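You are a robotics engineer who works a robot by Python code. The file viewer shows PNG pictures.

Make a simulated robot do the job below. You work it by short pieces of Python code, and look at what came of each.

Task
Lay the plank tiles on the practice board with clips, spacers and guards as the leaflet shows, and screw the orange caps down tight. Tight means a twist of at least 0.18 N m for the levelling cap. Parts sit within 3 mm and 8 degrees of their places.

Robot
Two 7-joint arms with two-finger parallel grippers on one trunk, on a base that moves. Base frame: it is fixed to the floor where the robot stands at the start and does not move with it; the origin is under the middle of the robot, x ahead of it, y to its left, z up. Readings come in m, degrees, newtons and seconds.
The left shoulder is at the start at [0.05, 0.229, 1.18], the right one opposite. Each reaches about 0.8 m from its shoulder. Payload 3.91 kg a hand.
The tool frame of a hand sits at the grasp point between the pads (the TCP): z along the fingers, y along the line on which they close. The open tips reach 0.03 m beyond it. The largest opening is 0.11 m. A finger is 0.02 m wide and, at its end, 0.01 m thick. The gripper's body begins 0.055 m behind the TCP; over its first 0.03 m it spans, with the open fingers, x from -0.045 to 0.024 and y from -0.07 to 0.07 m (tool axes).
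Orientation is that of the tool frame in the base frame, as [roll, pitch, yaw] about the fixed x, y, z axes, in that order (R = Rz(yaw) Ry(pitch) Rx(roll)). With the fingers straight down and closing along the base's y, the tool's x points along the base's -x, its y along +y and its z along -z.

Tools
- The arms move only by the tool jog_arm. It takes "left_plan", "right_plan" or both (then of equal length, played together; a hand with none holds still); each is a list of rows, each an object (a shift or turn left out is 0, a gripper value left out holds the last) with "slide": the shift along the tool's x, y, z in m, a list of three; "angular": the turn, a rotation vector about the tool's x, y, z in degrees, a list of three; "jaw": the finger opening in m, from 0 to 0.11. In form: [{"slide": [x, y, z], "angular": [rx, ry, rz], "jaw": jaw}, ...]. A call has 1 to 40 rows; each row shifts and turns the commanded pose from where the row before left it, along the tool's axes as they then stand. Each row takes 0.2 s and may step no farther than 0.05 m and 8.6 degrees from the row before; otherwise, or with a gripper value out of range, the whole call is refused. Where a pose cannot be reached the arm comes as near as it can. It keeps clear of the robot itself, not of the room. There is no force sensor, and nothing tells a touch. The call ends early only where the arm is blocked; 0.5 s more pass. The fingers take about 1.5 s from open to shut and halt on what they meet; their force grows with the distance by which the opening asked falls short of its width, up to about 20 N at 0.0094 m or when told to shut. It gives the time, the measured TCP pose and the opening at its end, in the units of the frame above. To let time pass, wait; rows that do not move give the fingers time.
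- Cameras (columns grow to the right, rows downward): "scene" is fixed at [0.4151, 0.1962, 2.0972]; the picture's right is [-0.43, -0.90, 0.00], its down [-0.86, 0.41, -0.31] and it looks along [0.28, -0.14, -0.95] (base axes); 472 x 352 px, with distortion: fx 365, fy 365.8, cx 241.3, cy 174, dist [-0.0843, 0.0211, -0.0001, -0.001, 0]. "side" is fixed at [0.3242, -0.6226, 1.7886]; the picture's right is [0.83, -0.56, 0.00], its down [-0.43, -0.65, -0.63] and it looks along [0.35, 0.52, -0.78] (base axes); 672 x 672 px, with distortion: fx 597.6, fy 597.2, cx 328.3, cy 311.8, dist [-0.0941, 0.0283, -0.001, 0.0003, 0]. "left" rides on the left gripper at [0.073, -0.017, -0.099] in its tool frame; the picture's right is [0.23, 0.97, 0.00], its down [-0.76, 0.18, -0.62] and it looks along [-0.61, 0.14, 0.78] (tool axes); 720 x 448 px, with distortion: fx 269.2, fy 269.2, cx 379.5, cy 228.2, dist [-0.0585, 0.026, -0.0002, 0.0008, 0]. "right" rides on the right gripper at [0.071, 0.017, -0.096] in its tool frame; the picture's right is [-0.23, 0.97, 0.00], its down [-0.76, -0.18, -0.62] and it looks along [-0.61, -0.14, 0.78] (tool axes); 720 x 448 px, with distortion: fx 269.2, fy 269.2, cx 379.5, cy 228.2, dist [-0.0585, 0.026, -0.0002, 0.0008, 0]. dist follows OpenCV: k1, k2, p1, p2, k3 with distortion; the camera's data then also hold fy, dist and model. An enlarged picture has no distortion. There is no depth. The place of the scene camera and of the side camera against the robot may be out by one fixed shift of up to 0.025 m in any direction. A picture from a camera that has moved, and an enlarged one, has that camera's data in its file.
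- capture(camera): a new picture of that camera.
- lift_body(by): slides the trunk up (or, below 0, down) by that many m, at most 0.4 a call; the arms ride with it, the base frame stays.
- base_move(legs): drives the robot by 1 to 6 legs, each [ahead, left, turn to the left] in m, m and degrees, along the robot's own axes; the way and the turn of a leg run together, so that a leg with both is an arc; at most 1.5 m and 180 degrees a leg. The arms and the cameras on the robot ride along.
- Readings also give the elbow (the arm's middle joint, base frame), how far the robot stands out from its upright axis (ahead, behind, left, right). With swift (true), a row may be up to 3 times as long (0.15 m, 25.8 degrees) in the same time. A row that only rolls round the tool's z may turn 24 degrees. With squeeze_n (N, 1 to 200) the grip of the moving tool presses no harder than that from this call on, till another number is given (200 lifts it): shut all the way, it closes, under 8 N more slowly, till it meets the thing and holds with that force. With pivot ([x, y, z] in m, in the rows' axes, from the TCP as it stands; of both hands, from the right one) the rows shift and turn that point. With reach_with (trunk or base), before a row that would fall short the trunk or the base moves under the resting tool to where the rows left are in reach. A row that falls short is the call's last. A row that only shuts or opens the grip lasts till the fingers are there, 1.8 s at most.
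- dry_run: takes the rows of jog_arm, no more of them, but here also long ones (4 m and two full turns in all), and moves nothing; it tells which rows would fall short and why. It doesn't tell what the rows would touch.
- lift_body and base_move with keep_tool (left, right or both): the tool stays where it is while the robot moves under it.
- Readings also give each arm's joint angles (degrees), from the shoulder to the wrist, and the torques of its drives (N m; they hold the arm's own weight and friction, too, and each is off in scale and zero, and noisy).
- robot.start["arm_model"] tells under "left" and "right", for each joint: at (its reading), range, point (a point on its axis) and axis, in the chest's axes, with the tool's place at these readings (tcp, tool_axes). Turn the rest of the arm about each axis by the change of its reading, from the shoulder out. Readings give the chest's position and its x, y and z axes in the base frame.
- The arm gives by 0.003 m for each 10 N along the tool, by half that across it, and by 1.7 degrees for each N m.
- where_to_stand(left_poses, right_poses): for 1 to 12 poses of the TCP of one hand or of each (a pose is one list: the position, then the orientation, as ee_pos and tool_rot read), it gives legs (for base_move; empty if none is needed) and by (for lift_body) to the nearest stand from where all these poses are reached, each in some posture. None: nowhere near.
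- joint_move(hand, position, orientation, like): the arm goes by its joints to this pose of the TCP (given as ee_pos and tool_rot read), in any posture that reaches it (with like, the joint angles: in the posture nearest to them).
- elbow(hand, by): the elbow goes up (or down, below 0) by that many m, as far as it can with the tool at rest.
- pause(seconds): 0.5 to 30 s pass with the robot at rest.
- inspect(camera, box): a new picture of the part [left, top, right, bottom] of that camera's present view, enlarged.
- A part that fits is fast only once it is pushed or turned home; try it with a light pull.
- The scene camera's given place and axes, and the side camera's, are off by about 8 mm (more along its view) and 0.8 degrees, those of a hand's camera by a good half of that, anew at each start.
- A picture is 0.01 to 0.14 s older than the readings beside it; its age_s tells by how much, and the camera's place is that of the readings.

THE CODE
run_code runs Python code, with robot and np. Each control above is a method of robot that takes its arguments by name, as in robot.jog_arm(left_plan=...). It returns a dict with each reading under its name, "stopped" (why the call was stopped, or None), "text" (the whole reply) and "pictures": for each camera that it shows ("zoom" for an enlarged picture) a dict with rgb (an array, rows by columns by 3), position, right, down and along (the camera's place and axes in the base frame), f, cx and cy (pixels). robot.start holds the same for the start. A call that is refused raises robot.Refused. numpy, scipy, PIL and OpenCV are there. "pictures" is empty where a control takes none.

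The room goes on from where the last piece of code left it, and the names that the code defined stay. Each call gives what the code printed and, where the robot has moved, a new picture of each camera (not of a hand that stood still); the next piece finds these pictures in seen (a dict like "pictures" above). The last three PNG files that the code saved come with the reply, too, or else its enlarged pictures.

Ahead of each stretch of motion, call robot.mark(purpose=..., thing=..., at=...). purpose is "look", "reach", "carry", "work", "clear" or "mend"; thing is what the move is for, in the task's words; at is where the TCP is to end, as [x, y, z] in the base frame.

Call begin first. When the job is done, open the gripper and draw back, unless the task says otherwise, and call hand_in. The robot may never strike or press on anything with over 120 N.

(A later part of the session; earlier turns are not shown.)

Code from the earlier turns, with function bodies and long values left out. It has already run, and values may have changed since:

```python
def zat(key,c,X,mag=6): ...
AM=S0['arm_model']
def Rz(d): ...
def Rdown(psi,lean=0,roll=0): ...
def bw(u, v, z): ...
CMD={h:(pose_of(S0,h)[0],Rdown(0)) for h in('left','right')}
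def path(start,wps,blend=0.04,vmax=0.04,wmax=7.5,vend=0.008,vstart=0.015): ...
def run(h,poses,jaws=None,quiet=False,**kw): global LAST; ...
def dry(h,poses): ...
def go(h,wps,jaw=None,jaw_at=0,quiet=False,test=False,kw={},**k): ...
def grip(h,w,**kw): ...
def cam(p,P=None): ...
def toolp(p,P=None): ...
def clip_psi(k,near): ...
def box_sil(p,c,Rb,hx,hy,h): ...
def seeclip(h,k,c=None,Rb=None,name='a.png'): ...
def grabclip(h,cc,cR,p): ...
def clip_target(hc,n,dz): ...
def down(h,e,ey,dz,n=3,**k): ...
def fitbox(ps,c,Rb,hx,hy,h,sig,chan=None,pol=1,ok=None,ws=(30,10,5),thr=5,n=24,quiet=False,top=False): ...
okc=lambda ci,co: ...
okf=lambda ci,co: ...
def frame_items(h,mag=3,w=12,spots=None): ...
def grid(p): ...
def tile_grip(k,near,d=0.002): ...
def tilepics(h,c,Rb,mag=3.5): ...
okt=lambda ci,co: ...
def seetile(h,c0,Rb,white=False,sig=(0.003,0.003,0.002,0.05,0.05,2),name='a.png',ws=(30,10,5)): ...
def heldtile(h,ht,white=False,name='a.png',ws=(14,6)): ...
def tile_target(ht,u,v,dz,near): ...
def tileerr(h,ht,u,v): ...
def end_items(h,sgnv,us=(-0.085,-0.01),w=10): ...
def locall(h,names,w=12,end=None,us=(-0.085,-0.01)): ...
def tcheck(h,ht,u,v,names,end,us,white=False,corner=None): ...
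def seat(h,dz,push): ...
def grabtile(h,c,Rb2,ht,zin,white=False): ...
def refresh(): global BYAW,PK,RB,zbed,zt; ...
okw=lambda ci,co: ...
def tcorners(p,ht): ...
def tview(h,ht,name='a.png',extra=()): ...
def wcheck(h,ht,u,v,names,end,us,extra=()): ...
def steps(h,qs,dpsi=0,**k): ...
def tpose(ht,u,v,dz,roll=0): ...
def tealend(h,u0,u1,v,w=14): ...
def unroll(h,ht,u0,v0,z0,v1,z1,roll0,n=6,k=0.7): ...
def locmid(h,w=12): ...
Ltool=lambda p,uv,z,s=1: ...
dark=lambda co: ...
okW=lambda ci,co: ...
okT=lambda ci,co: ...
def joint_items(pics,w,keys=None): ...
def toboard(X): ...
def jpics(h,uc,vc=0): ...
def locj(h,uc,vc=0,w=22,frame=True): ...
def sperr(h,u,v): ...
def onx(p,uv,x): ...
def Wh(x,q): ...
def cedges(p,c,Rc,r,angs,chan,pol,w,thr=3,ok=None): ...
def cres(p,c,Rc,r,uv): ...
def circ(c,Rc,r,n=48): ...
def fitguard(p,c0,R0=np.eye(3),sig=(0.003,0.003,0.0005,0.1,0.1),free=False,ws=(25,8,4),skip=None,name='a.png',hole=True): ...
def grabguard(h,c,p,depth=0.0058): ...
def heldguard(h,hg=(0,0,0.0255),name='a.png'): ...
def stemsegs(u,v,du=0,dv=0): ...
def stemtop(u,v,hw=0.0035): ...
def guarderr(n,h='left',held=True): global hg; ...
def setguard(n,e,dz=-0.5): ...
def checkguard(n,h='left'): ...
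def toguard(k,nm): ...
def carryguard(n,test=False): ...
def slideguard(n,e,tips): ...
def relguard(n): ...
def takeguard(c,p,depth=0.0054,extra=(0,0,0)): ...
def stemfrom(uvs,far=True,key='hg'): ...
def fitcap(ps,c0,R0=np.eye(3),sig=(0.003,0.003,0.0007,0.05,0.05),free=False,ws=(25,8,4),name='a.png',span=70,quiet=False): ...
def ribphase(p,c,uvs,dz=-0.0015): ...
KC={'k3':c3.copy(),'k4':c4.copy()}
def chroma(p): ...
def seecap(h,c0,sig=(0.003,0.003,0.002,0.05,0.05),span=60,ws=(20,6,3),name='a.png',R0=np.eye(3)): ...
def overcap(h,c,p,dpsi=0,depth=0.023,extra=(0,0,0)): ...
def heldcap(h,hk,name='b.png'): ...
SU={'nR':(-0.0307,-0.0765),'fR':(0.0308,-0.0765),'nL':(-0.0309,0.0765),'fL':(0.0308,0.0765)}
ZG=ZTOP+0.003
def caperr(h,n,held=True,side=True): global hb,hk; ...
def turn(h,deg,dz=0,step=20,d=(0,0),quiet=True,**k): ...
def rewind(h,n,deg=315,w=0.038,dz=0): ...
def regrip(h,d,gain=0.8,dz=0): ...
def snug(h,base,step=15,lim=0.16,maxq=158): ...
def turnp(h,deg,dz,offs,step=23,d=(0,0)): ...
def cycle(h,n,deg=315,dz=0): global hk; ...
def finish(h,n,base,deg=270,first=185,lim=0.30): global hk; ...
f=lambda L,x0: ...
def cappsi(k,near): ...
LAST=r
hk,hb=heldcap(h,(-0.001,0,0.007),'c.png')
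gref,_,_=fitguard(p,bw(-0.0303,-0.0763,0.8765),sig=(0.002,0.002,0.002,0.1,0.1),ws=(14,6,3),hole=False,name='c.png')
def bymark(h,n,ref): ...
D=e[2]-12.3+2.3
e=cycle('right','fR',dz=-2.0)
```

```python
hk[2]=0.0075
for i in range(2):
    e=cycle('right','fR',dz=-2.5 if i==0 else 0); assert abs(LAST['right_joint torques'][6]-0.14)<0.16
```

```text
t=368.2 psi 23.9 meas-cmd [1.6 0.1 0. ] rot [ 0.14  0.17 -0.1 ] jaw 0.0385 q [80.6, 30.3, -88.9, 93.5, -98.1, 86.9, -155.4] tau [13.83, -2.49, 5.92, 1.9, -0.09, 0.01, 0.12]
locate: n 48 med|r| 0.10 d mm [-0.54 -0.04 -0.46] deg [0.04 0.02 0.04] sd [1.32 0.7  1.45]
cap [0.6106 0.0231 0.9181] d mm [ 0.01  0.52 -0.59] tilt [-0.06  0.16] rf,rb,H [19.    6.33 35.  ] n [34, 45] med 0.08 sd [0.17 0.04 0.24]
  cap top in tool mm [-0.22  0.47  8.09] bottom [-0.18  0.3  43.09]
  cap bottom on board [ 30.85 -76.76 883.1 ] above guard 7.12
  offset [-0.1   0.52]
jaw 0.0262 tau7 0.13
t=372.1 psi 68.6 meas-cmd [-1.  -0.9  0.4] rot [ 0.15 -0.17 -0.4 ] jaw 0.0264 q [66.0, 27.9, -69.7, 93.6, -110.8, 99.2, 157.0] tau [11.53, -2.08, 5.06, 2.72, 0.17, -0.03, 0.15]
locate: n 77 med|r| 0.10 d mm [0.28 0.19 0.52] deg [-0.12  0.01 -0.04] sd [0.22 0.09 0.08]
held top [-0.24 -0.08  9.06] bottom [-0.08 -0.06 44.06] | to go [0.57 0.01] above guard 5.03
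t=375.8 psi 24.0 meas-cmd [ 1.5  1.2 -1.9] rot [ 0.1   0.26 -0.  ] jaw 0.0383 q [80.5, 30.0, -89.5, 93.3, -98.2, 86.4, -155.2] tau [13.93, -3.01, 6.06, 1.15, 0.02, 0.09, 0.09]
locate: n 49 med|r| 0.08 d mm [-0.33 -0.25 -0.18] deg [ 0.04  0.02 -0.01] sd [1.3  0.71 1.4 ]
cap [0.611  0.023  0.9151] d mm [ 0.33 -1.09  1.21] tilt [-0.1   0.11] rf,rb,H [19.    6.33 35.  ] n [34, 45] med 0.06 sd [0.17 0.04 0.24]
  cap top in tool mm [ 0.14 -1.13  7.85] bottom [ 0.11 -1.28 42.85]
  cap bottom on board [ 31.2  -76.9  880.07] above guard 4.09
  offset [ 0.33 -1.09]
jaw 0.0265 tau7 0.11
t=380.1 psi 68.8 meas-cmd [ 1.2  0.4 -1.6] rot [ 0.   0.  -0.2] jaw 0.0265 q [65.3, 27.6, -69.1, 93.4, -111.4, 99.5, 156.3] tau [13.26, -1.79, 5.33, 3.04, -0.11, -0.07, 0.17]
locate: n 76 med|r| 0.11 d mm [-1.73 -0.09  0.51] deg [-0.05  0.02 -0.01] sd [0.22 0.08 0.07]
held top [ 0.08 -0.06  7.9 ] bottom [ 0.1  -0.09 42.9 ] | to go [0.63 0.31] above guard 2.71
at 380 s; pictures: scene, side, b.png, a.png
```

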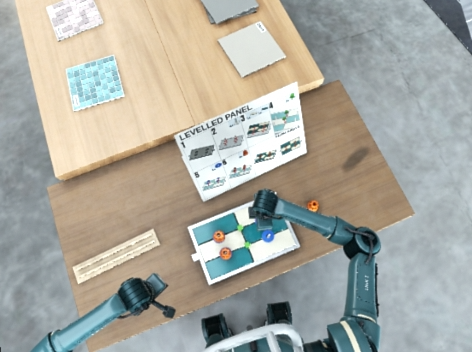

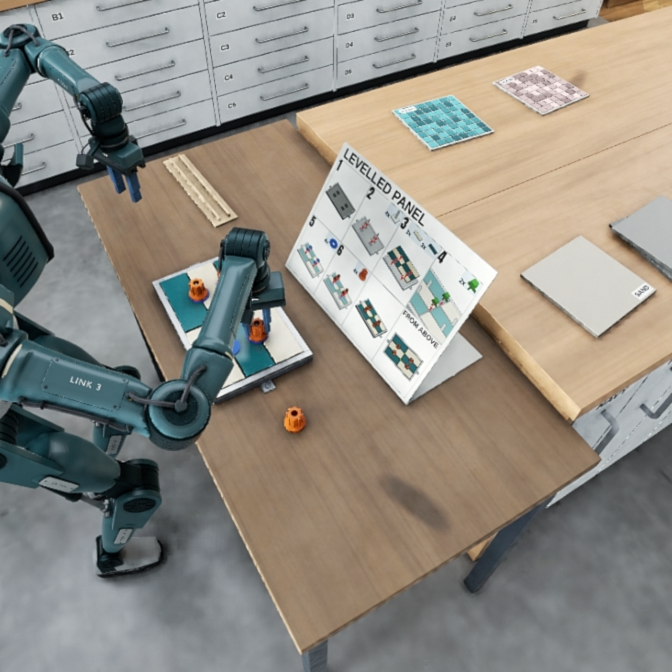

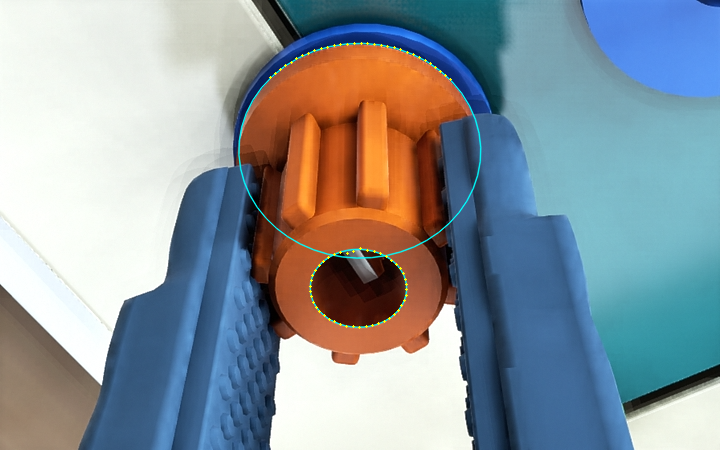

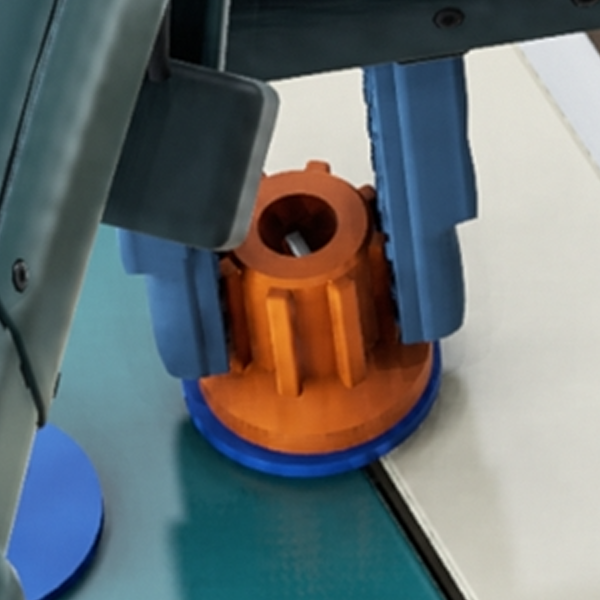

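```python
def finish(h,n,base,deg=270,f=180,lim=0.30):
    global hk
    d,hk,gap=rewind(h,n,deg=deg); print('  offset',d[:2].round(2))
    assert np.hypot(d[0],d[1])<2.5
    regrip(h,d); hk[:2]=0
    turn(h,f,1.3,step=23)
    sg=-1 if h=='left' else 1; ok=False; tot=f
    while True:
        tq=sg*(LAST[h+'_joint torques'][6]-base)
        if tq>lim: ok=True; break
        st=12 if tq<0.15 else 8
        if sg*LAST[h+'_joint angles'][6]+st>166 or tot>260: break
        turn(h,st,0); tot+=st
    print('tight',ok,'twist %.2f'%tq,'after',tot); return caperr(h,n)
e=finish('right','fR',0.14)
```

```text
t=383.4 psi -21.2 meas-cmd [ 2.   0.3 -2.1] rot [ 0.2   0.24 -0.2 ] jaw 0.038 q [78.9, 30.0, -87.6, 92.9, -99.4, 87.4, -110.8] tau [13.74, -3.05, 5.88, 1.5, 0.07, 0.06, 0.09]
locate: n 83 med|r| 0.05 d mm [-0.85  0.36  1.22] deg [ 0.03 -0.    0.09] sd [0.2  0.19 0.12]
cap [0.6101 0.0235 0.9135] d mm [-0.67  0.1   0.27] tilt [-0.07  0.09] rf,rb,H [19.    6.33 35.  ] n [34, 45] med 0.09 sd [0.15 0.11 0.27]
  cap top in tool mm [ 0.66 -0.15  7.63] bottom [ 0.5  -0.27 42.63]
  cap bottom on board [ 30.27 -76.38 878.48] above guard 2.49
  offset [-0.74  0.06]
jaw 0.0263 tau7 0.13
t=386.2 psi 159.0 meas-cmd [ 1.9  0.1 -1.3] rot [-0.09  0.04 -0.  ] jaw 0.0261 q [72.0, 29.4, -78.2, 93.6, -105.6, 93.6, 68.2] tau [12.68, -1.71, 6.11, 1.69, 0.05, 0.14, 0.13]
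t=386.9 psi 147.2 meas-cmd [ 1.9 -0.  -1.3] rot [-0.03  0.14  0.2 ] jaw 0.0261 q [71.3, 29.3, -77.2, 93.4, -106.0, 94.2, 79.6] tau [13.26, -1.96, 5.7, 1.63, -0.01, 0.39, 0.42]
t=387.4 psi 139.6 meas-cmd [ 1.4  0.4 -1.4] rot [-0.01  0.14  0.6 ] jaw 0.0264 q [70.8, 29.2, -76.6, 93.7, -106.4, 94.6, 87.3] tau [12.58, -2.01, 6.08, 1.93, 0.05, 0.29, 0.56]
tight True twist 0.42 after 200
locate: n 74 med|r| 0.16 d mm [-1.08 -0.34  0.15] deg [-0.04 -0.04  0.21] sd [0.15 0.11 0.28]
held top [ 0.21 -0.17  7.69] bottom [ 0.19 -0.17 42.69] | to go [0.57 0.2 ] above guard 0.93
at 387 s; pictures: scene, right, side, b.png, a.png
```

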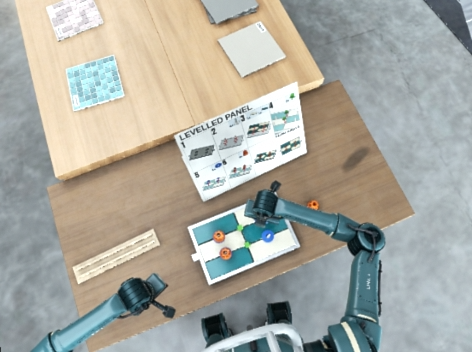

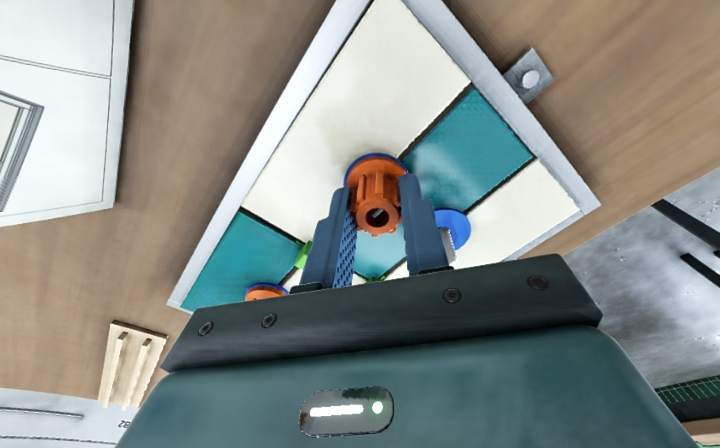

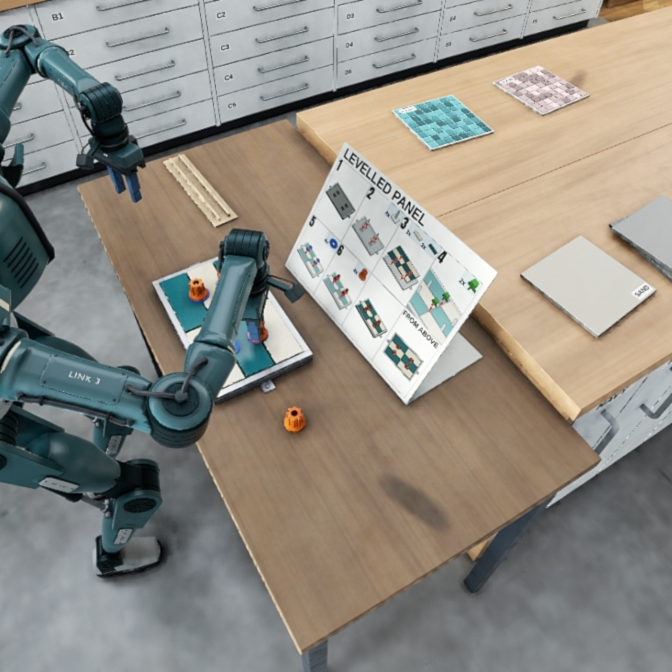

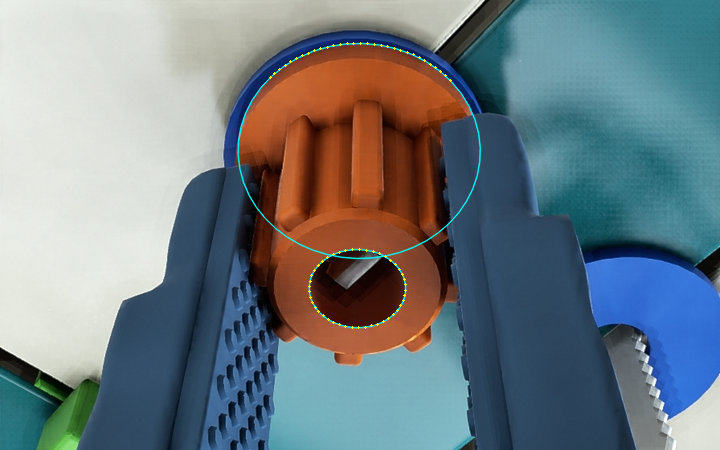

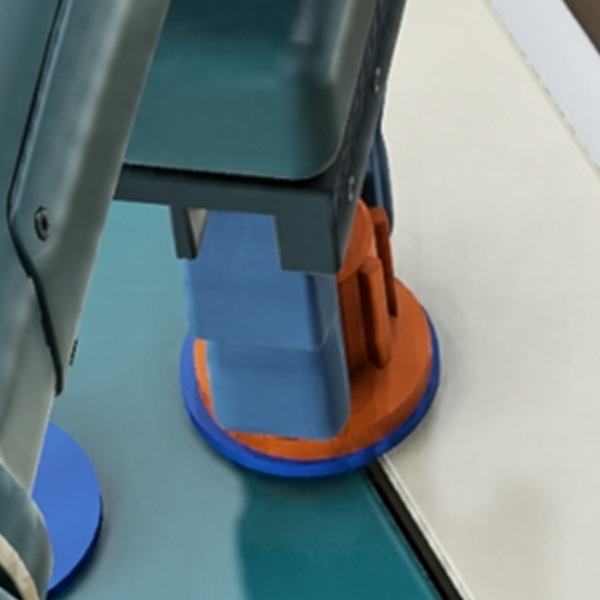

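```python
h='right'; t,R=CMD[h]
robot.mark(purpose='clear',thing='third orange cap',at=[t[0],t[1],0.99])
grip(h,0.040)
k=KC['k1']; p1=cappsi('k1',-105); print(p1)
wps=[(np.r_[t[:2],0.99],Rz(15)@R),(np.r_[k[:2],0.985],Rdown(p1-12)),(np.r_[k[:2],0.926],Rdown(p1))]
ps=path(CMD[h],wps,blend=0.03,wmax=8.3); dry(h,ps)
robot.mark(purpose='reach',thing='last orange cap',at=[k[0],k[1],0.894])
js=[None]*len(ps); js[4]=0.048
run(h,ps,js)
c,Rc,p=seecap(h,k,name='b.png')
c,Rc,p=overcap(h,c,p,0,depth=0.0215)
```

```text
right t=387.9 pos [0.6098 0.0238 0.9193] psi 138.7 tilt [-0.08  0.07] | meas-cmd mm [ 1.2  0.4 -1.5] deg [ 0.07  0.08 -0.3 ] jaw 0.0402 
   q [70.7, 29.2, -76.5, 93.6, -106.5, 94.7, 88.3] tau [12.93, -2.62, 6.15, 2.06, -0.06, 0.04, 0.14] stopped None
-104.64874860591918
every row is in reach
right t=391.7 pos [ 0.576  -0.1685  0.9227] psi -104.8 tilt [-0.21  0.37] | meas-cmd mm [-0.1 -2.  -3.3] deg [ 0.37  0.21 -0.15] jaw 0.0476 
   q [71.7, 53.7, -76.3, 91.9, -100.4, 89.1, -53.0] tau [11.48, 0.06, 6.05, 1.78, -0.02, -0.05, 0.04] stopped None
cap [ 0.5764 -0.167   0.8842] d mm [ 0.29 -0.56 -0.5 ] tilt [-0.    0.01] rf,rb,H [19.    6.33 35.  ] n [41, 45] med 0.08 sd [0.06 0.1  0.22]
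  cap top in tool mm [ 1.12 -0.37 38.55] bottom [ 0.93 -0.23 73.55]
to go [ -0.2   1.4 -28.3]
right t=393.0 pos [ 0.5774 -0.1648  0.8944] psi -104.9 tilt [-0.12  0.34] | meas-cmd mm [ 1.5  0.3 -3.3] deg [ 0.34  0.12 -0.25] jaw 0.0425 
   q [69.1, 52.8, -77.3, 90.7, -102.2, 86.0, -53.0] tau [12.02, 0.02, 5.89, 1.76, -0.01, 0.0, 0.09] stopped None
cap [ 0.5766 -0.1657  0.8837] d mm [ 0.26  1.37 -0.5 ] tilt [-0.    0.01] rf,rb,H [19.    6.33 35.  ] n [41, 45] med 0.11 sd [0.05 0.08 0.15]
  cap top in tool mm [-1.76 -0.39 11.08] bottom [-1.94 -0.3  46.08]
at 393 s; pictures: scene, right, side, b.png, a.png
```

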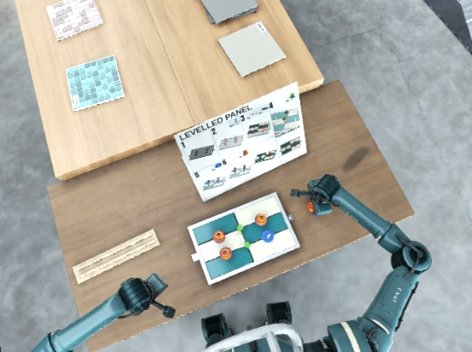

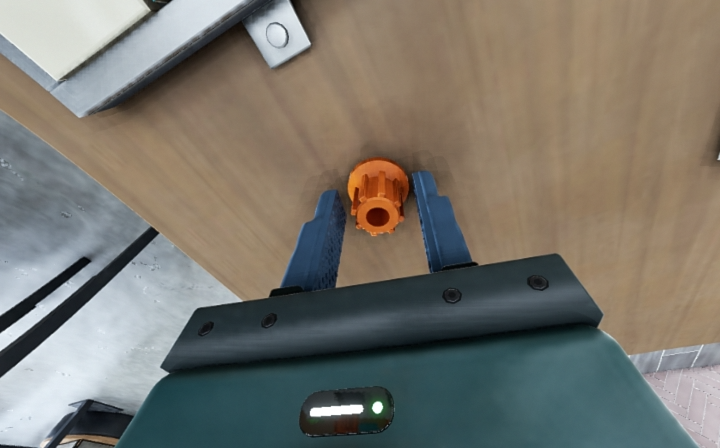

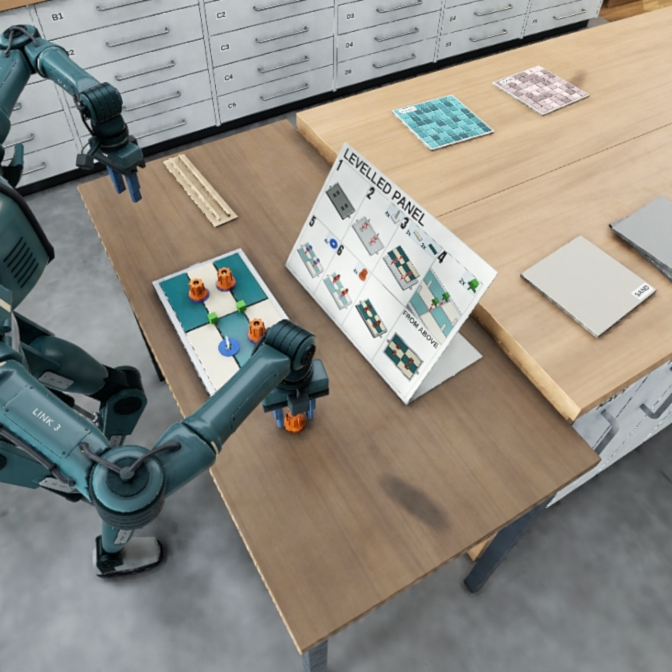

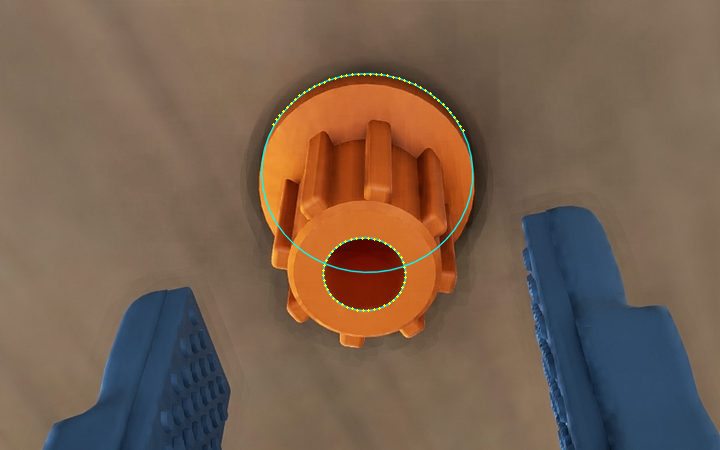

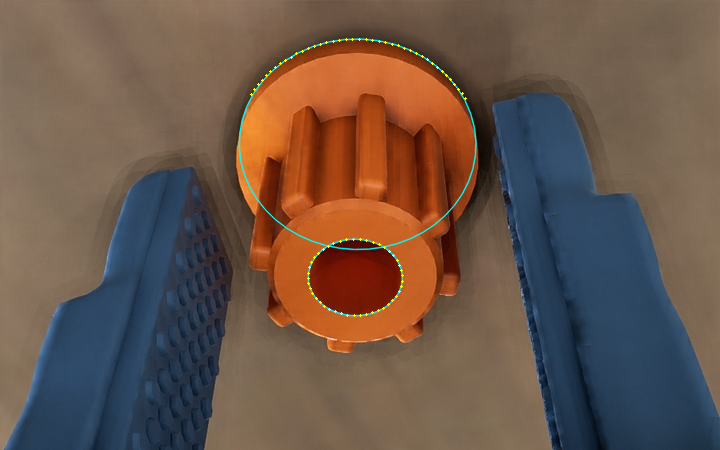

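```python
h='right'; t,R=CMD[h]; P_=(t+R@np.array([-0.0015,-0.0002,0.0015]),R)
run(h,[P_,P_],[None,0.0])
hk,hb=heldcap(h,(-0.0003,0,0.0096),'c.png')
t,R=CMD[h]; n='nR'
X=bw(*SU[n],0.9585)
wps=[(np.r_[t[:2],0.985],Rz(25)@R),(np.r_[X[:2],0.99],Rdown(24)),(X,Rdown(33))]
go(h,wps,blend=0.03,vstart=0.008,wmax=8.3,test=True)
robot.mark(purpose='carry',thing='last orange cap onto the near right stem',at=list(bw(*SU[n],0.932)))
go(h,wps,blend=0.03,vstart=0.008,wmax=8.3)
e=caperr(h,n)
```

```text
right t=393.8 pos [ 0.5767 -0.1657  0.8945] psi -104.9 tilt [-0.12  0.34] | meas-cmd mm [ 1.4  0.8 -1.7] deg [ 0.34  0.12 -0.25] jaw 0.0262 
   q [68.9, 53.0, -77.3, 90.6, -102.2, 85.8, -53.3] tau [11.31, 0.05, 5.61, 1.72, -0.01, 0.12, 0.11] stopped None
cap [ 0.5769 -0.1661  0.8842] d mm [-0.06  0.34 -0.39] tilt [-0.38 -0.1 ] rf,rb,H [19.    6.33 35.  ] n [31, 45] med 0.09 sd [0.09 0.16 0.25]
  cap top in tool mm [ 0.01 -0.15  9.99] bottom [-0.2  -0.02 44.99]
20 rows
every row is in reach
right t=398.2 pos [0.5496 0.028  0.9581] psi 32.8 tilt [-0.14  0.03] | meas-cmd mm [ 0.5  0.7 -0.4] deg [ 0.03  0.14 -0.2 ] jaw 0.0262 
   q [77.3, 36.7, -81.2, 109.7, -99.1, 94.5, -155.8] tau [12.59, -2.58, 5.94, 1.67, -0.03, 0.14, 0.15] stopped None
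locate: n 60 med|r| 0.05 d mm [-0.21  0.29 -0.32] deg [0.01 0.   0.07] sd [1.44 0.52 1.37]
held top [ 0.06 -0.14  9.91] bottom [-0.04 -0.03 44.91] | to go [-0.39 -0.29] above guard 36.86
at 398 s; pictures: scene, right, side, c.png, b.png, a.png
```

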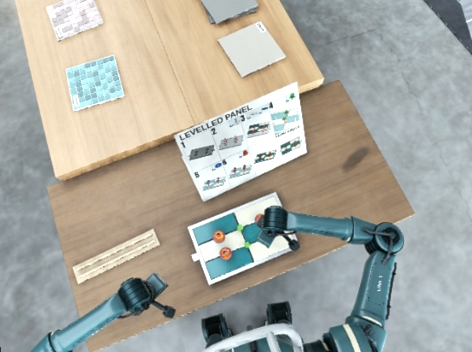

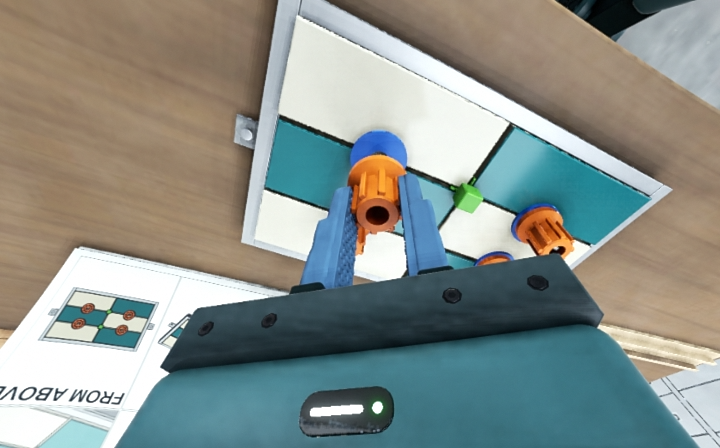

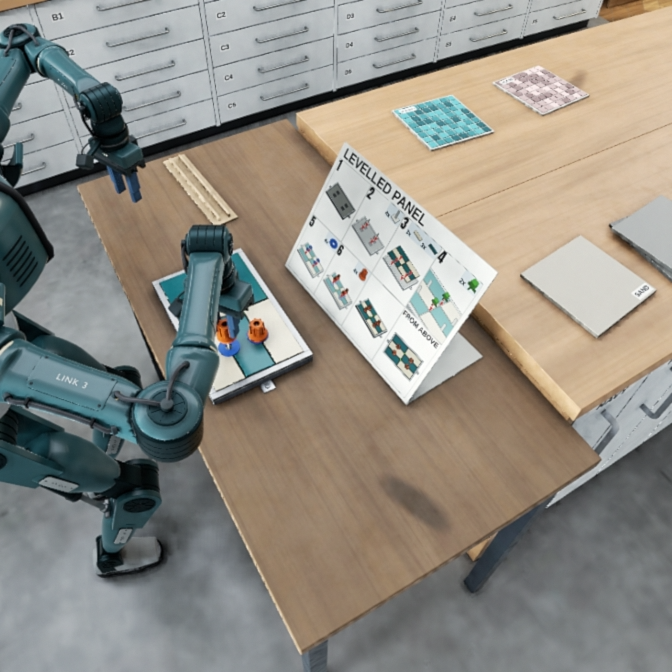

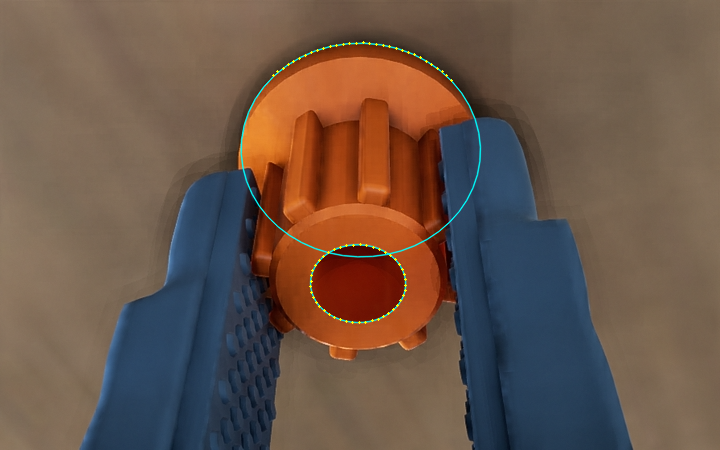

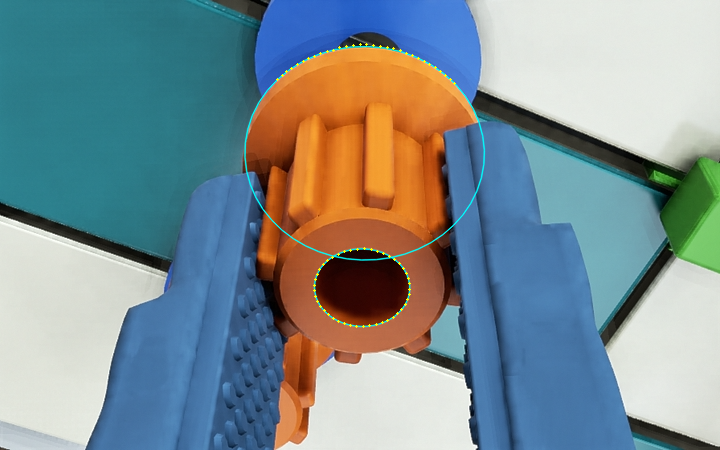

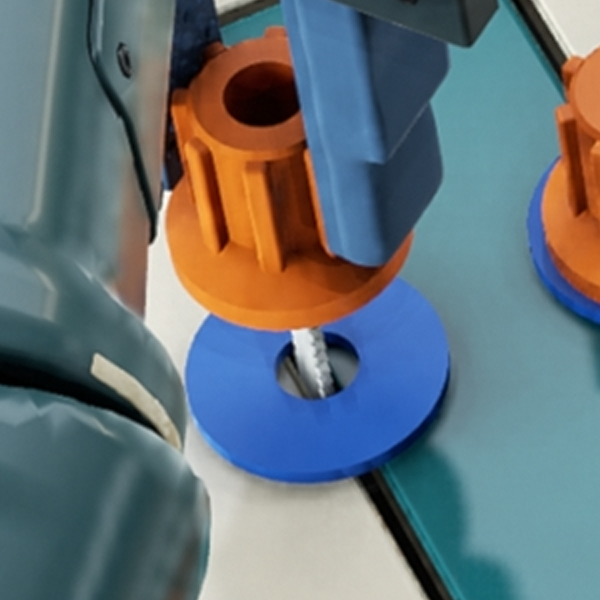

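```python
def byown(h,n,ref):
    q=zat('t2',h,ref,5); o=cam(q)[0]-ref; a0=np.arctan2(o[1],o[0])
    g,_,_=fitguard(q,ref,sig=(0.003,0.003,0.0012,0.1,0.1),ws=(16,6,3),hole=False,name='b.png',skip=lambda a:np.cos(a-a0)>0.25)
    t,R=toolp(q); b=toboard(t+R@hb+(ref-g)); e=np.r_[np.array(SU[n])-b[:2],b[2]-ZG]*1e3
    print('by own guard: to go',e[:2].round(2),'above guard %.2f'%e[2]); return e
e=byown('right','nR',gref)
```

```text
guard [0.5496 0.0282 0.8764] d mm [ 0.05  0.81 -0.31] tilt [ 0. -0.] r,rh,th [21.    6.73  3.  ] n [37, 0] med 0.11 sd [0.2  0.08 0.72]
by own guard: to go [-0.39  0.52] above guard 37.17
at 398 s; pictures: b.png
```

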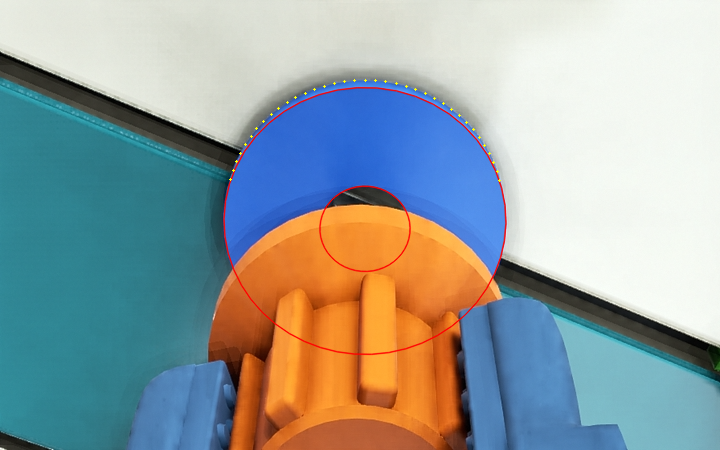

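```python
steps('right',[(-0.4,0.4,-3),(-0.4,0.4,-7),(-0.4,0.4,-10)],0)
e=caperr('right','nR'); e=byown('right','nR',gref)
```

```text
right t=399.2 pos [0.5498 0.0275 0.9469] psi 32.8 tilt [-0.17 -0.11] | meas-cmd mm [ 1.  -0.2 -1.6] deg [-0.11  0.17 -0.2 ] jaw 0.0262 
   q [76.3, 36.7, -81.9, 109.5, -100.3, 93.5, -155.8] tau [11.55, -2.49, 5.59, 1.8, -0.05, 0.03, 0.1] stopped None
locate: n 59 med|r| 0.06 d mm [-0.19  0.57 -0.44] deg [0.01 0.01 0.07] sd [1.49 0.53 1.34]
held top [ 0.07 -0.14  9.9 ] bottom [-0.02 -0.04 44.9 ] | to go [-0.86 -0.23] above guard 25.83
guard [0.5502 0.028  0.876 ] d mm [ 0.63  0.56 -0.73] tilt [ 0. -0.] r,rh,th [21.    6.73  3.  ] n [37, 0] med 0.10 sd [0.22 0.09 0.73]
by own guard: to go [-0.26  0.37] above guard 26.56
at 399 s; pictures: scene, right, side, a.png, b.png
```

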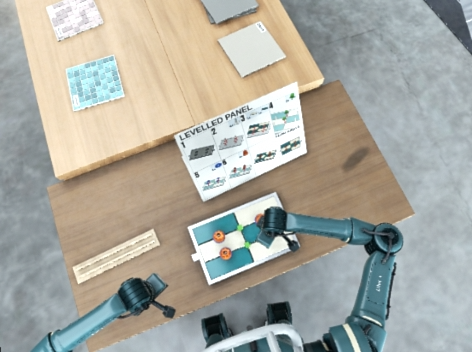

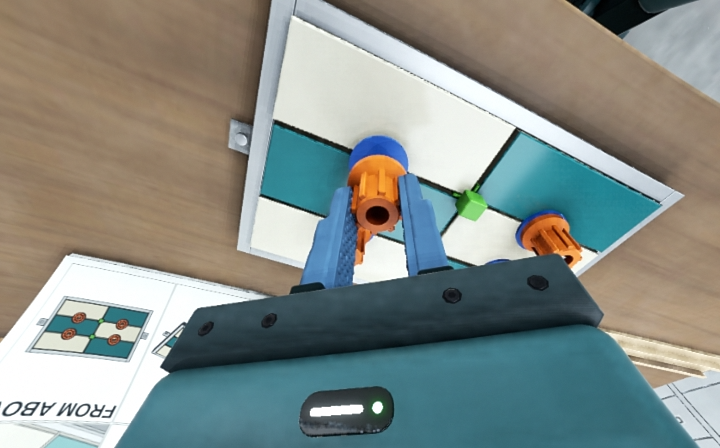

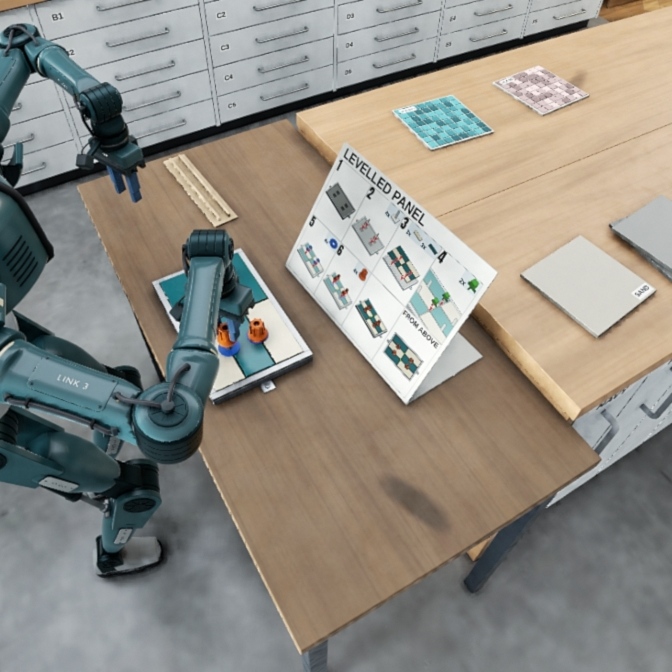

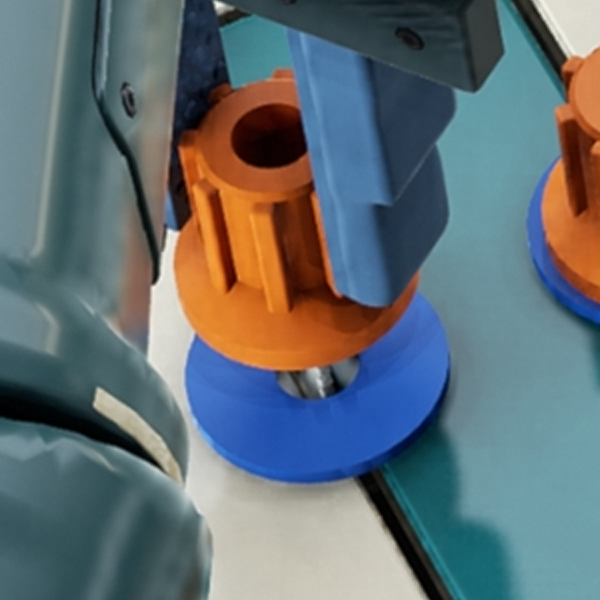

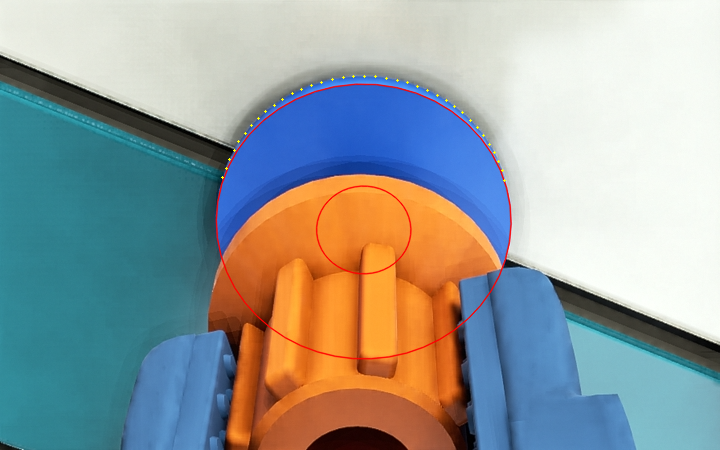

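```python
D=e[2]-12.6+2.2
steps('right',[(-0.25,0.25,-D*f) for f in (0.2,0.5,0.78,0.93,1.0)],0)
e=caperr('right','nR'); e=byown('right','nR',gref)
if 11<e[2]<14.2 and np.hypot(e[0],e[1])<1.3:
    robot.mark(purpose='work',thing='screw the last orange cap down',at=list(bw(*SU['nR'],0.921)))
    run('right',turnp('right',315,1.3,hb))
    e=caperr('right','nR')
```

```text
right t=400.3 pos [0.549  0.0292 0.9332] psi 32.7 tilt [-0.03 -0.14] | meas-cmd mm [0.5 1.2 0.9] deg [-0.14  0.03 -0.3 ] jaw 0.0262 
   q [75.0, 36.6, -82.9, 109.2, -102.1, 92.2, -155.9] tau [9.61, -2.08, 4.15, 2.18, 0.19, -0.33, 0.15] stopped None
locate: n 58 med|r| 0.04 d mm [-0.32 -0.23 -0.29] deg [0.   0.01 0.09] sd [1.53 0.54 1.27]
held top [ 0.12 -0.13  9.82] bottom [ 0.1  -0.01 44.82] | to go [-0.15 -0.23] above guard 12.48
guard [0.5499 0.028  0.8762] d mm [ 0.32  0.59 -0.54] tilt [ 0. -0.] r,rh,th [21.    6.73  3.  ] n [37, 0] med 0.11 sd [0.21 0.08 0.62]
by own guard: to go [0.13 0.38] above guard 13.02
right t=403.5 pos [0.5499 0.0287 0.9311] psi 77.5 tilt [0.02 0.1 ] | meas-cmd mm [1.4 0.7 0.1] deg [ 0.1  -0.02 -0.5 ] jaw 0.0262 
   q [60.6, 33.5, -65.6, 109.3, -111.1, 103.9, 155.5] tau [10.71, -2.31, 4.55, 2.3, 0.04, -0.01, 0.17] stopped None
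locate: n 72 med|r| 0.08 d mm [-1.43 -0.82 -0.15] deg [-0.1   0.01  0.02] sd [0.18 0.13 0.18]
held top [ 0.08 -0.12  9.89] bottom [ 0.02  0.08 44.89] | to go [-0.36 -0.13] above guard 10.18
at 404 s; pictures: scene, right, side, b.png, a.png
```

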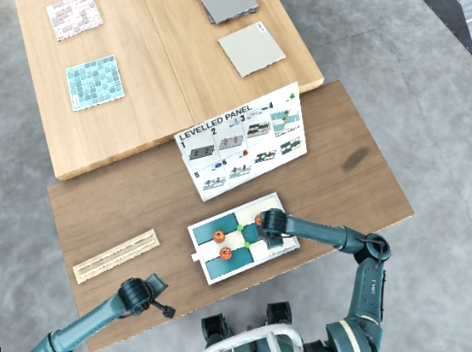

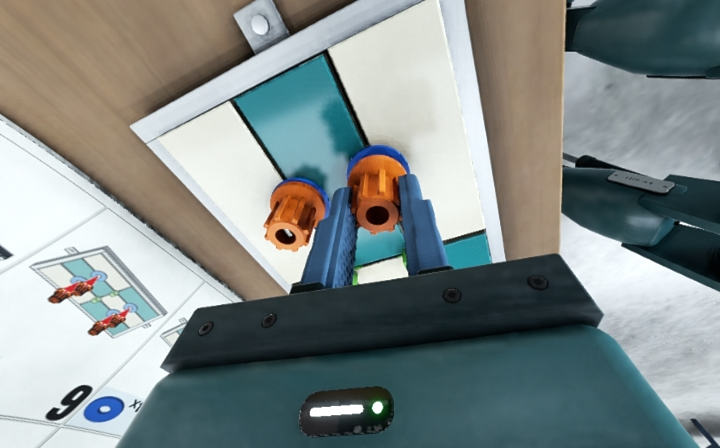

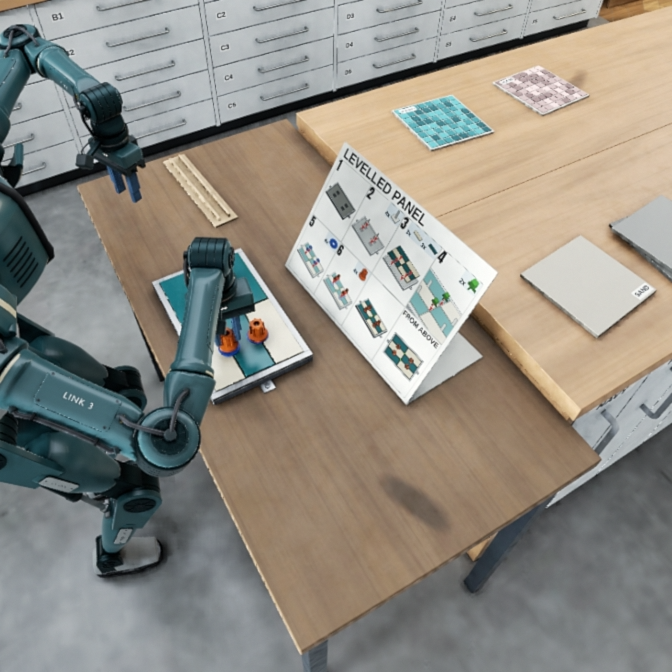

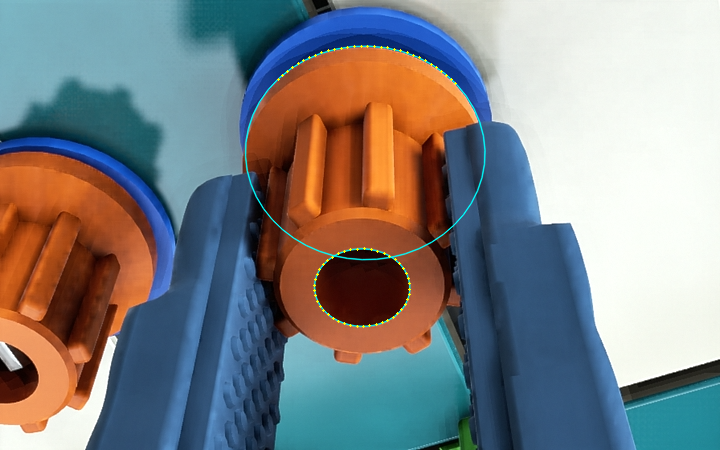

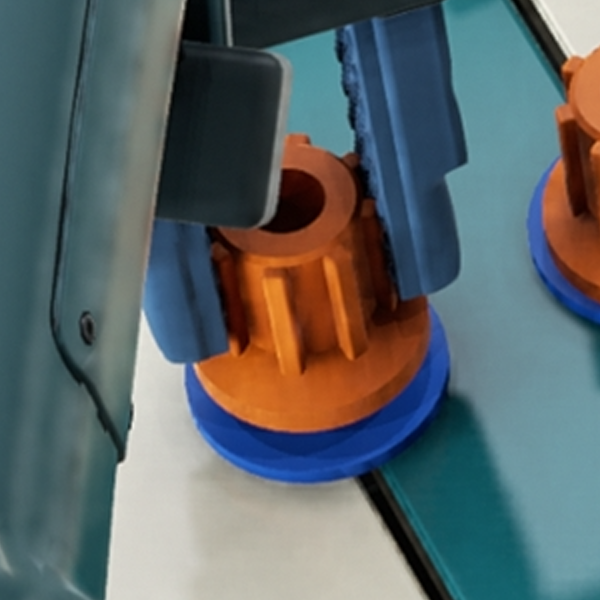

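```python
hk[2]=0.0085
for i in range(3):
    e=cycle('right','nR',dz=-1.0 if i==0 else 0); assert abs(LAST['right_joint torques'][6]-0.14)<0.16
```

```text
t=407.4 psi 33.1 meas-cmd [-0.1 -0.5 -0.2] rot [0.17 0.11 0.1 ] jaw 0.0383 q [78.7, 37.2, -87.4, 109.6, -99.8, 89.0, -155.6] tau [12.34, -1.85, 5.86, 2.0, 0.06, 0.09, 0.09]
locate: n 58 med|r| 0.06 d mm [-0.55  0.45 -0.91] deg [0.01 0.01 0.05] sd [1.64 0.57 1.34]
cap [0.5499 0.0272 0.9209] d mm [ 1.2   0.02 -1.62] tilt [-0.01  0.15] rf,rb,H [19.    6.33 35.  ] n [34, 45] med 0.05 sd [0.17 0.06 0.24]
  cap top in tool mm [-1.01 -0.64 10.12] bottom [-0.88 -0.68 45.12]
  cap bottom on board [-30.02 -76.52 885.9 ] above guard 9.91
  offset [1.14 0.11]
jaw 0.0262 tau7 0.11
t=411.4 psi 77.6 meas-cmd [ 0.7  0.  -1.6] rot [ 0.26  0.25 -0.4 ] jaw 0.0262 q [60.2, 33.3, -65.7, 108.8, -111.3, 103.6, 155.2] tau [12.23, -2.51, 6.28, 2.37, -0.58, -0.38, 0.21]
locate: n 71 med|r| 0.08 d mm [-1.4   0.16 -0.18] deg [-0.08  0.01 -0.02] sd [0.18 0.12 0.17]
held top [ 0.24 -0.03  9.41] bottom [ 0.33 -0.08 44.41] | to go [-0.58 -0.  ] above guard 7.81
t=415.4 psi 33.0 meas-cmd [ 1.1  0.4 -2.1] rot [0.17 0.11 0.  ] jaw 0.0384 q [78.6, 36.8, -88.0, 108.8, -100.1, 88.2, -155.9] tau [12.13, -2.05, 6.2, 1.35, 0.02, -0.01, 0.04]
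locate: n 58 med|r| 0.06 d mm [-0.26 -0.15 -0.26] deg [0.01 0.   0.04] sd [1.54 0.54 1.24]
cap [0.55   0.0273 0.9183] d mm [-0.76 -0.51  0.34] tilt [-0.09  0.19] rf,rb,H [19.    6.33 35.  ] n [34, 45] med 0.06 sd [0.16 0.06 0.24]
  cap top in tool mm [ 0.92 -0.01  9.08] bottom [ 1.04 -0.11 44.08]
  cap bottom on board [-29.98 -76.5  883.27] above guard 7.29
  offset [-0.81 -0.56]
jaw 0.0259 tau7 0.11
t=419.2 psi 77.9 meas-cmd [1.5 0.4 0. ] rot [ 0.31  0.04 -0.1 ] jaw 0.026 q [60.1, 33.6, -65.9, 109.0, -111.5, 103.2, 155.0] tau [11.28, -2.21, 4.73, 2.21, -0.04, 0.11, 0.18]
locate: n 72 med|r| 0.06 d mm [-1.2   0.34 -0.64] deg [-0.03  0.01  0.02] sd [0.17 0.12 0.17]
held top [ 1.01 -0.05 10.08] bottom [ 1.1  -0.05 45.08] | to go [-0.09  0.49] above guard 5.05
t=423.1 psi 33.1 meas-cmd [ 0.6 -0.6 -0.8] rot [ 0.36 -0.    0.1 ] jaw 0.0381 q [78.6, 37.2, -88.2, 109.1, -100.1, 87.9, -155.9] tau [11.52, -2.88, 5.76, 1.4, -0.07, 0.01, 0.1]
locate: n 59 med|r| 0.04 d mm [-0.22  0.28 -0.4 ] deg [0.01 0.01 0.07] sd [1.56 0.53 1.23]
cap [0.5496 0.0268 0.9156] d mm [0.04 0.13 0.02] tilt [-0.05  0.13] rf,rb,H [19.    6.33 35.  ] n [34, 45] med 0.05 sd [0.17 0.06 0.24]
  cap top in tool mm [-0.11  0.09 10.06] bottom [ 0.11 -0.07 45.06]
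  cap bottom on board [-30.31 -77.02 880.64] above guard 4.65
  offset [-0.    0.18]
jaw 0.0263 tau7 0.08
t=426.8 psi 77.7 meas-cmd [ 1.2 -0.  -0.6] rot [ 0.31  0.03 -0.3 ] jaw 0.0263 q [60.0, 33.7, -66.3, 108.8, -111.6, 102.6, 154.9] tau [11.05, -1.63, 5.43, 1.62, -0.45, -0.02, 0.1]
locate: n 74 med|r| 0.07 d mm [-0.79 -0.02 -0.64] deg [-0.07  0.01 -0.01] sd [0.17 0.12 0.17]
held top [-0.01 -0.05 10.04] bottom [ 0.16 -0.05 45.04] | to go [-0.06  0.27] above guard 2.26
at 427 s; pictures: scene, right, side, b.png, a.png
```

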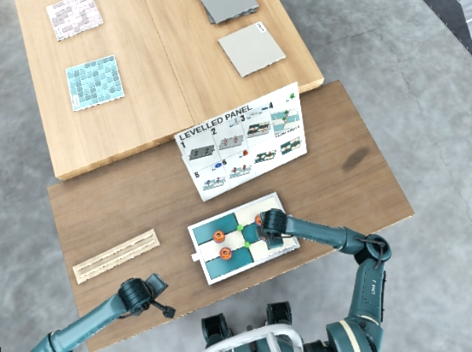

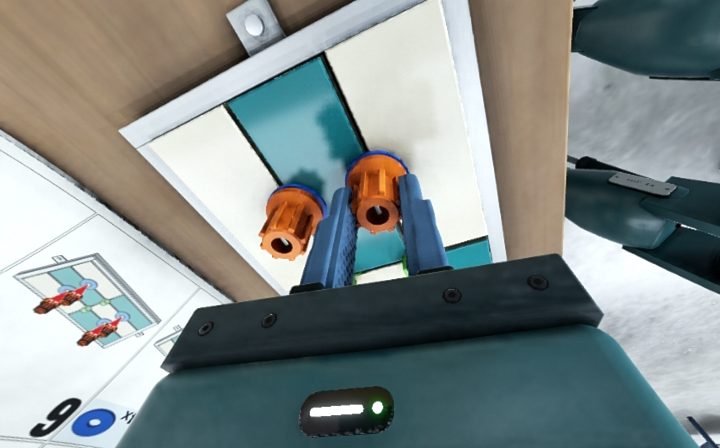

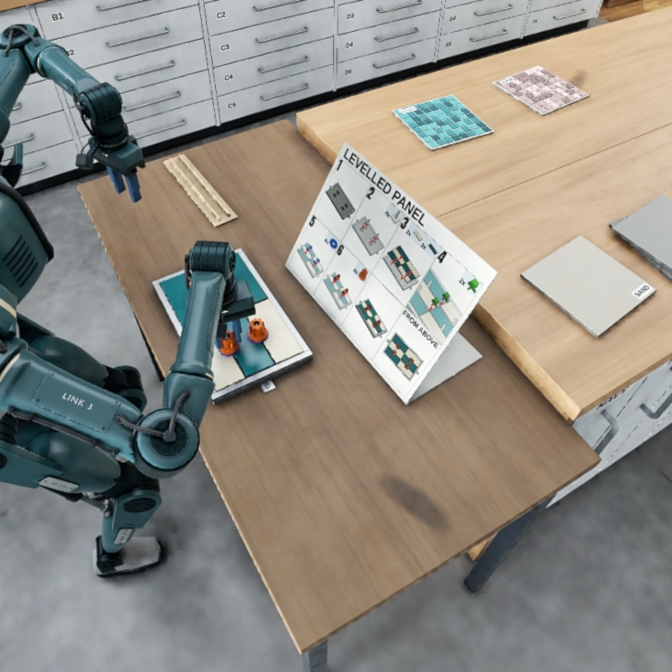

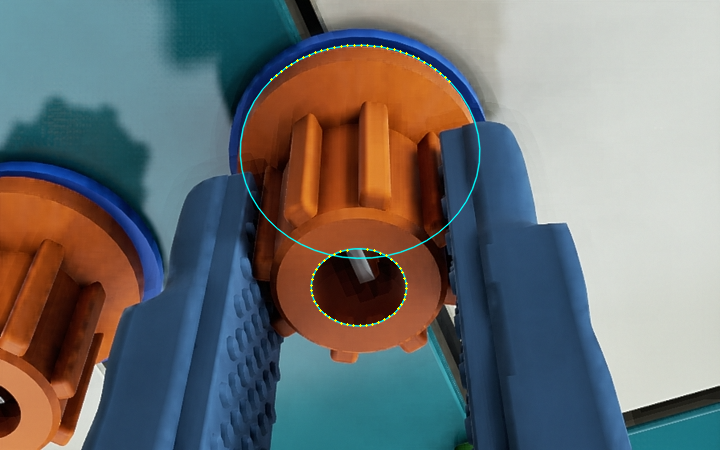

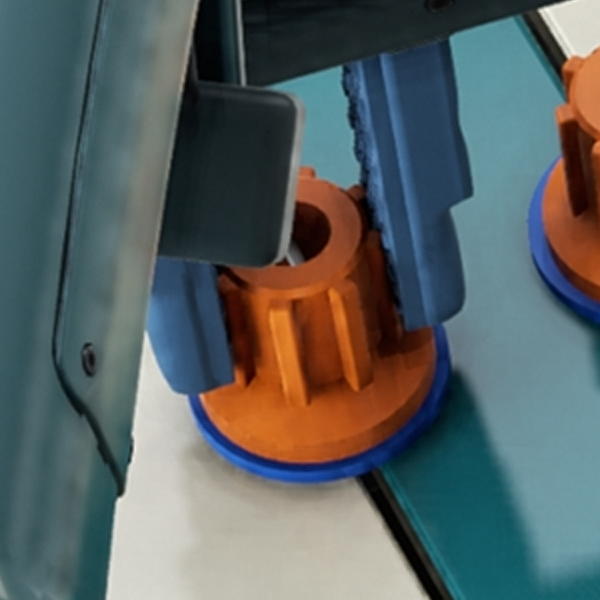

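```python
e=finish('right','nR',0.14,f=178)
```

```text
t=430.3 psi -11.9 meas-cmd [ 0.1  0.2 -1.1] rot [0.14 0.17 0.1 ] jaw 0.0382 q [76.7, 36.8, -86.7, 108.7, -101.4, 88.9, -111.2] tau [12.52, -2.27, 6.03, 1.6, 0.03, -0.01, 0.09]
locate: n 22 med|r| 0.06 d mm [ 0.03  0.4  -0.3 ] deg [ 0.   -0.   -0.01] sd [2.   1.24 1.63]
cap [0.5493 0.0272 0.9134] d mm [-0.42 -0.2   0.82] tilt [-0.08  0.12] rf,rb,H [19.    6.33 35.  ] n [34, 45] med 0.06 sd [0.16 0.08 0.24]
  cap top in tool mm [ 0.37 -0.28  9.22] bottom [ 0.35 -0.38 44.22]
  cap bottom on board [-30.6  -76.62 878.39] above guard 2.41
  offset [-0.46 -0.24]
jaw 0.0263 tau7 0.11
t=433.2 psi 169.8 meas-cmd [ 1.4  1.3 -0.2] rot [-0.1   0.02 -0.2 ] jaw 0.0263 q [67.3, 35.6, -75.2, 108.9, -107.0, 96.9, 65.3] tau [11.15, -1.25, 5.8, 1.41, -0.58, -0.27, 0.24]
t=433.8 psi 158.0 meas-cmd [ 1.3  1.5 -0.2] rot [ 0. -0. -0.] jaw 0.0263 q [66.4, 35.4, -74.1, 108.9, -107.6, 97.7, 76.8] tau [11.2, -1.87, 5.61, 1.1, -0.57, -0.13, 0.48]
tight True twist 0.34 after 190
locate: n 95 med|r| 0.13 d mm [-0.46 -0.8  -0.45] deg [-0.12 -0.02  0.02] sd [0.15 0.07 0.07]
held top [ 0.47 -0.09  9.6 ] bottom [ 0.33 -0.11 44.6 ] | to go [-0.61 -0.26] above guard 1.16
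at 434 s; pictures: scene, right, side, b.png, a.png
```

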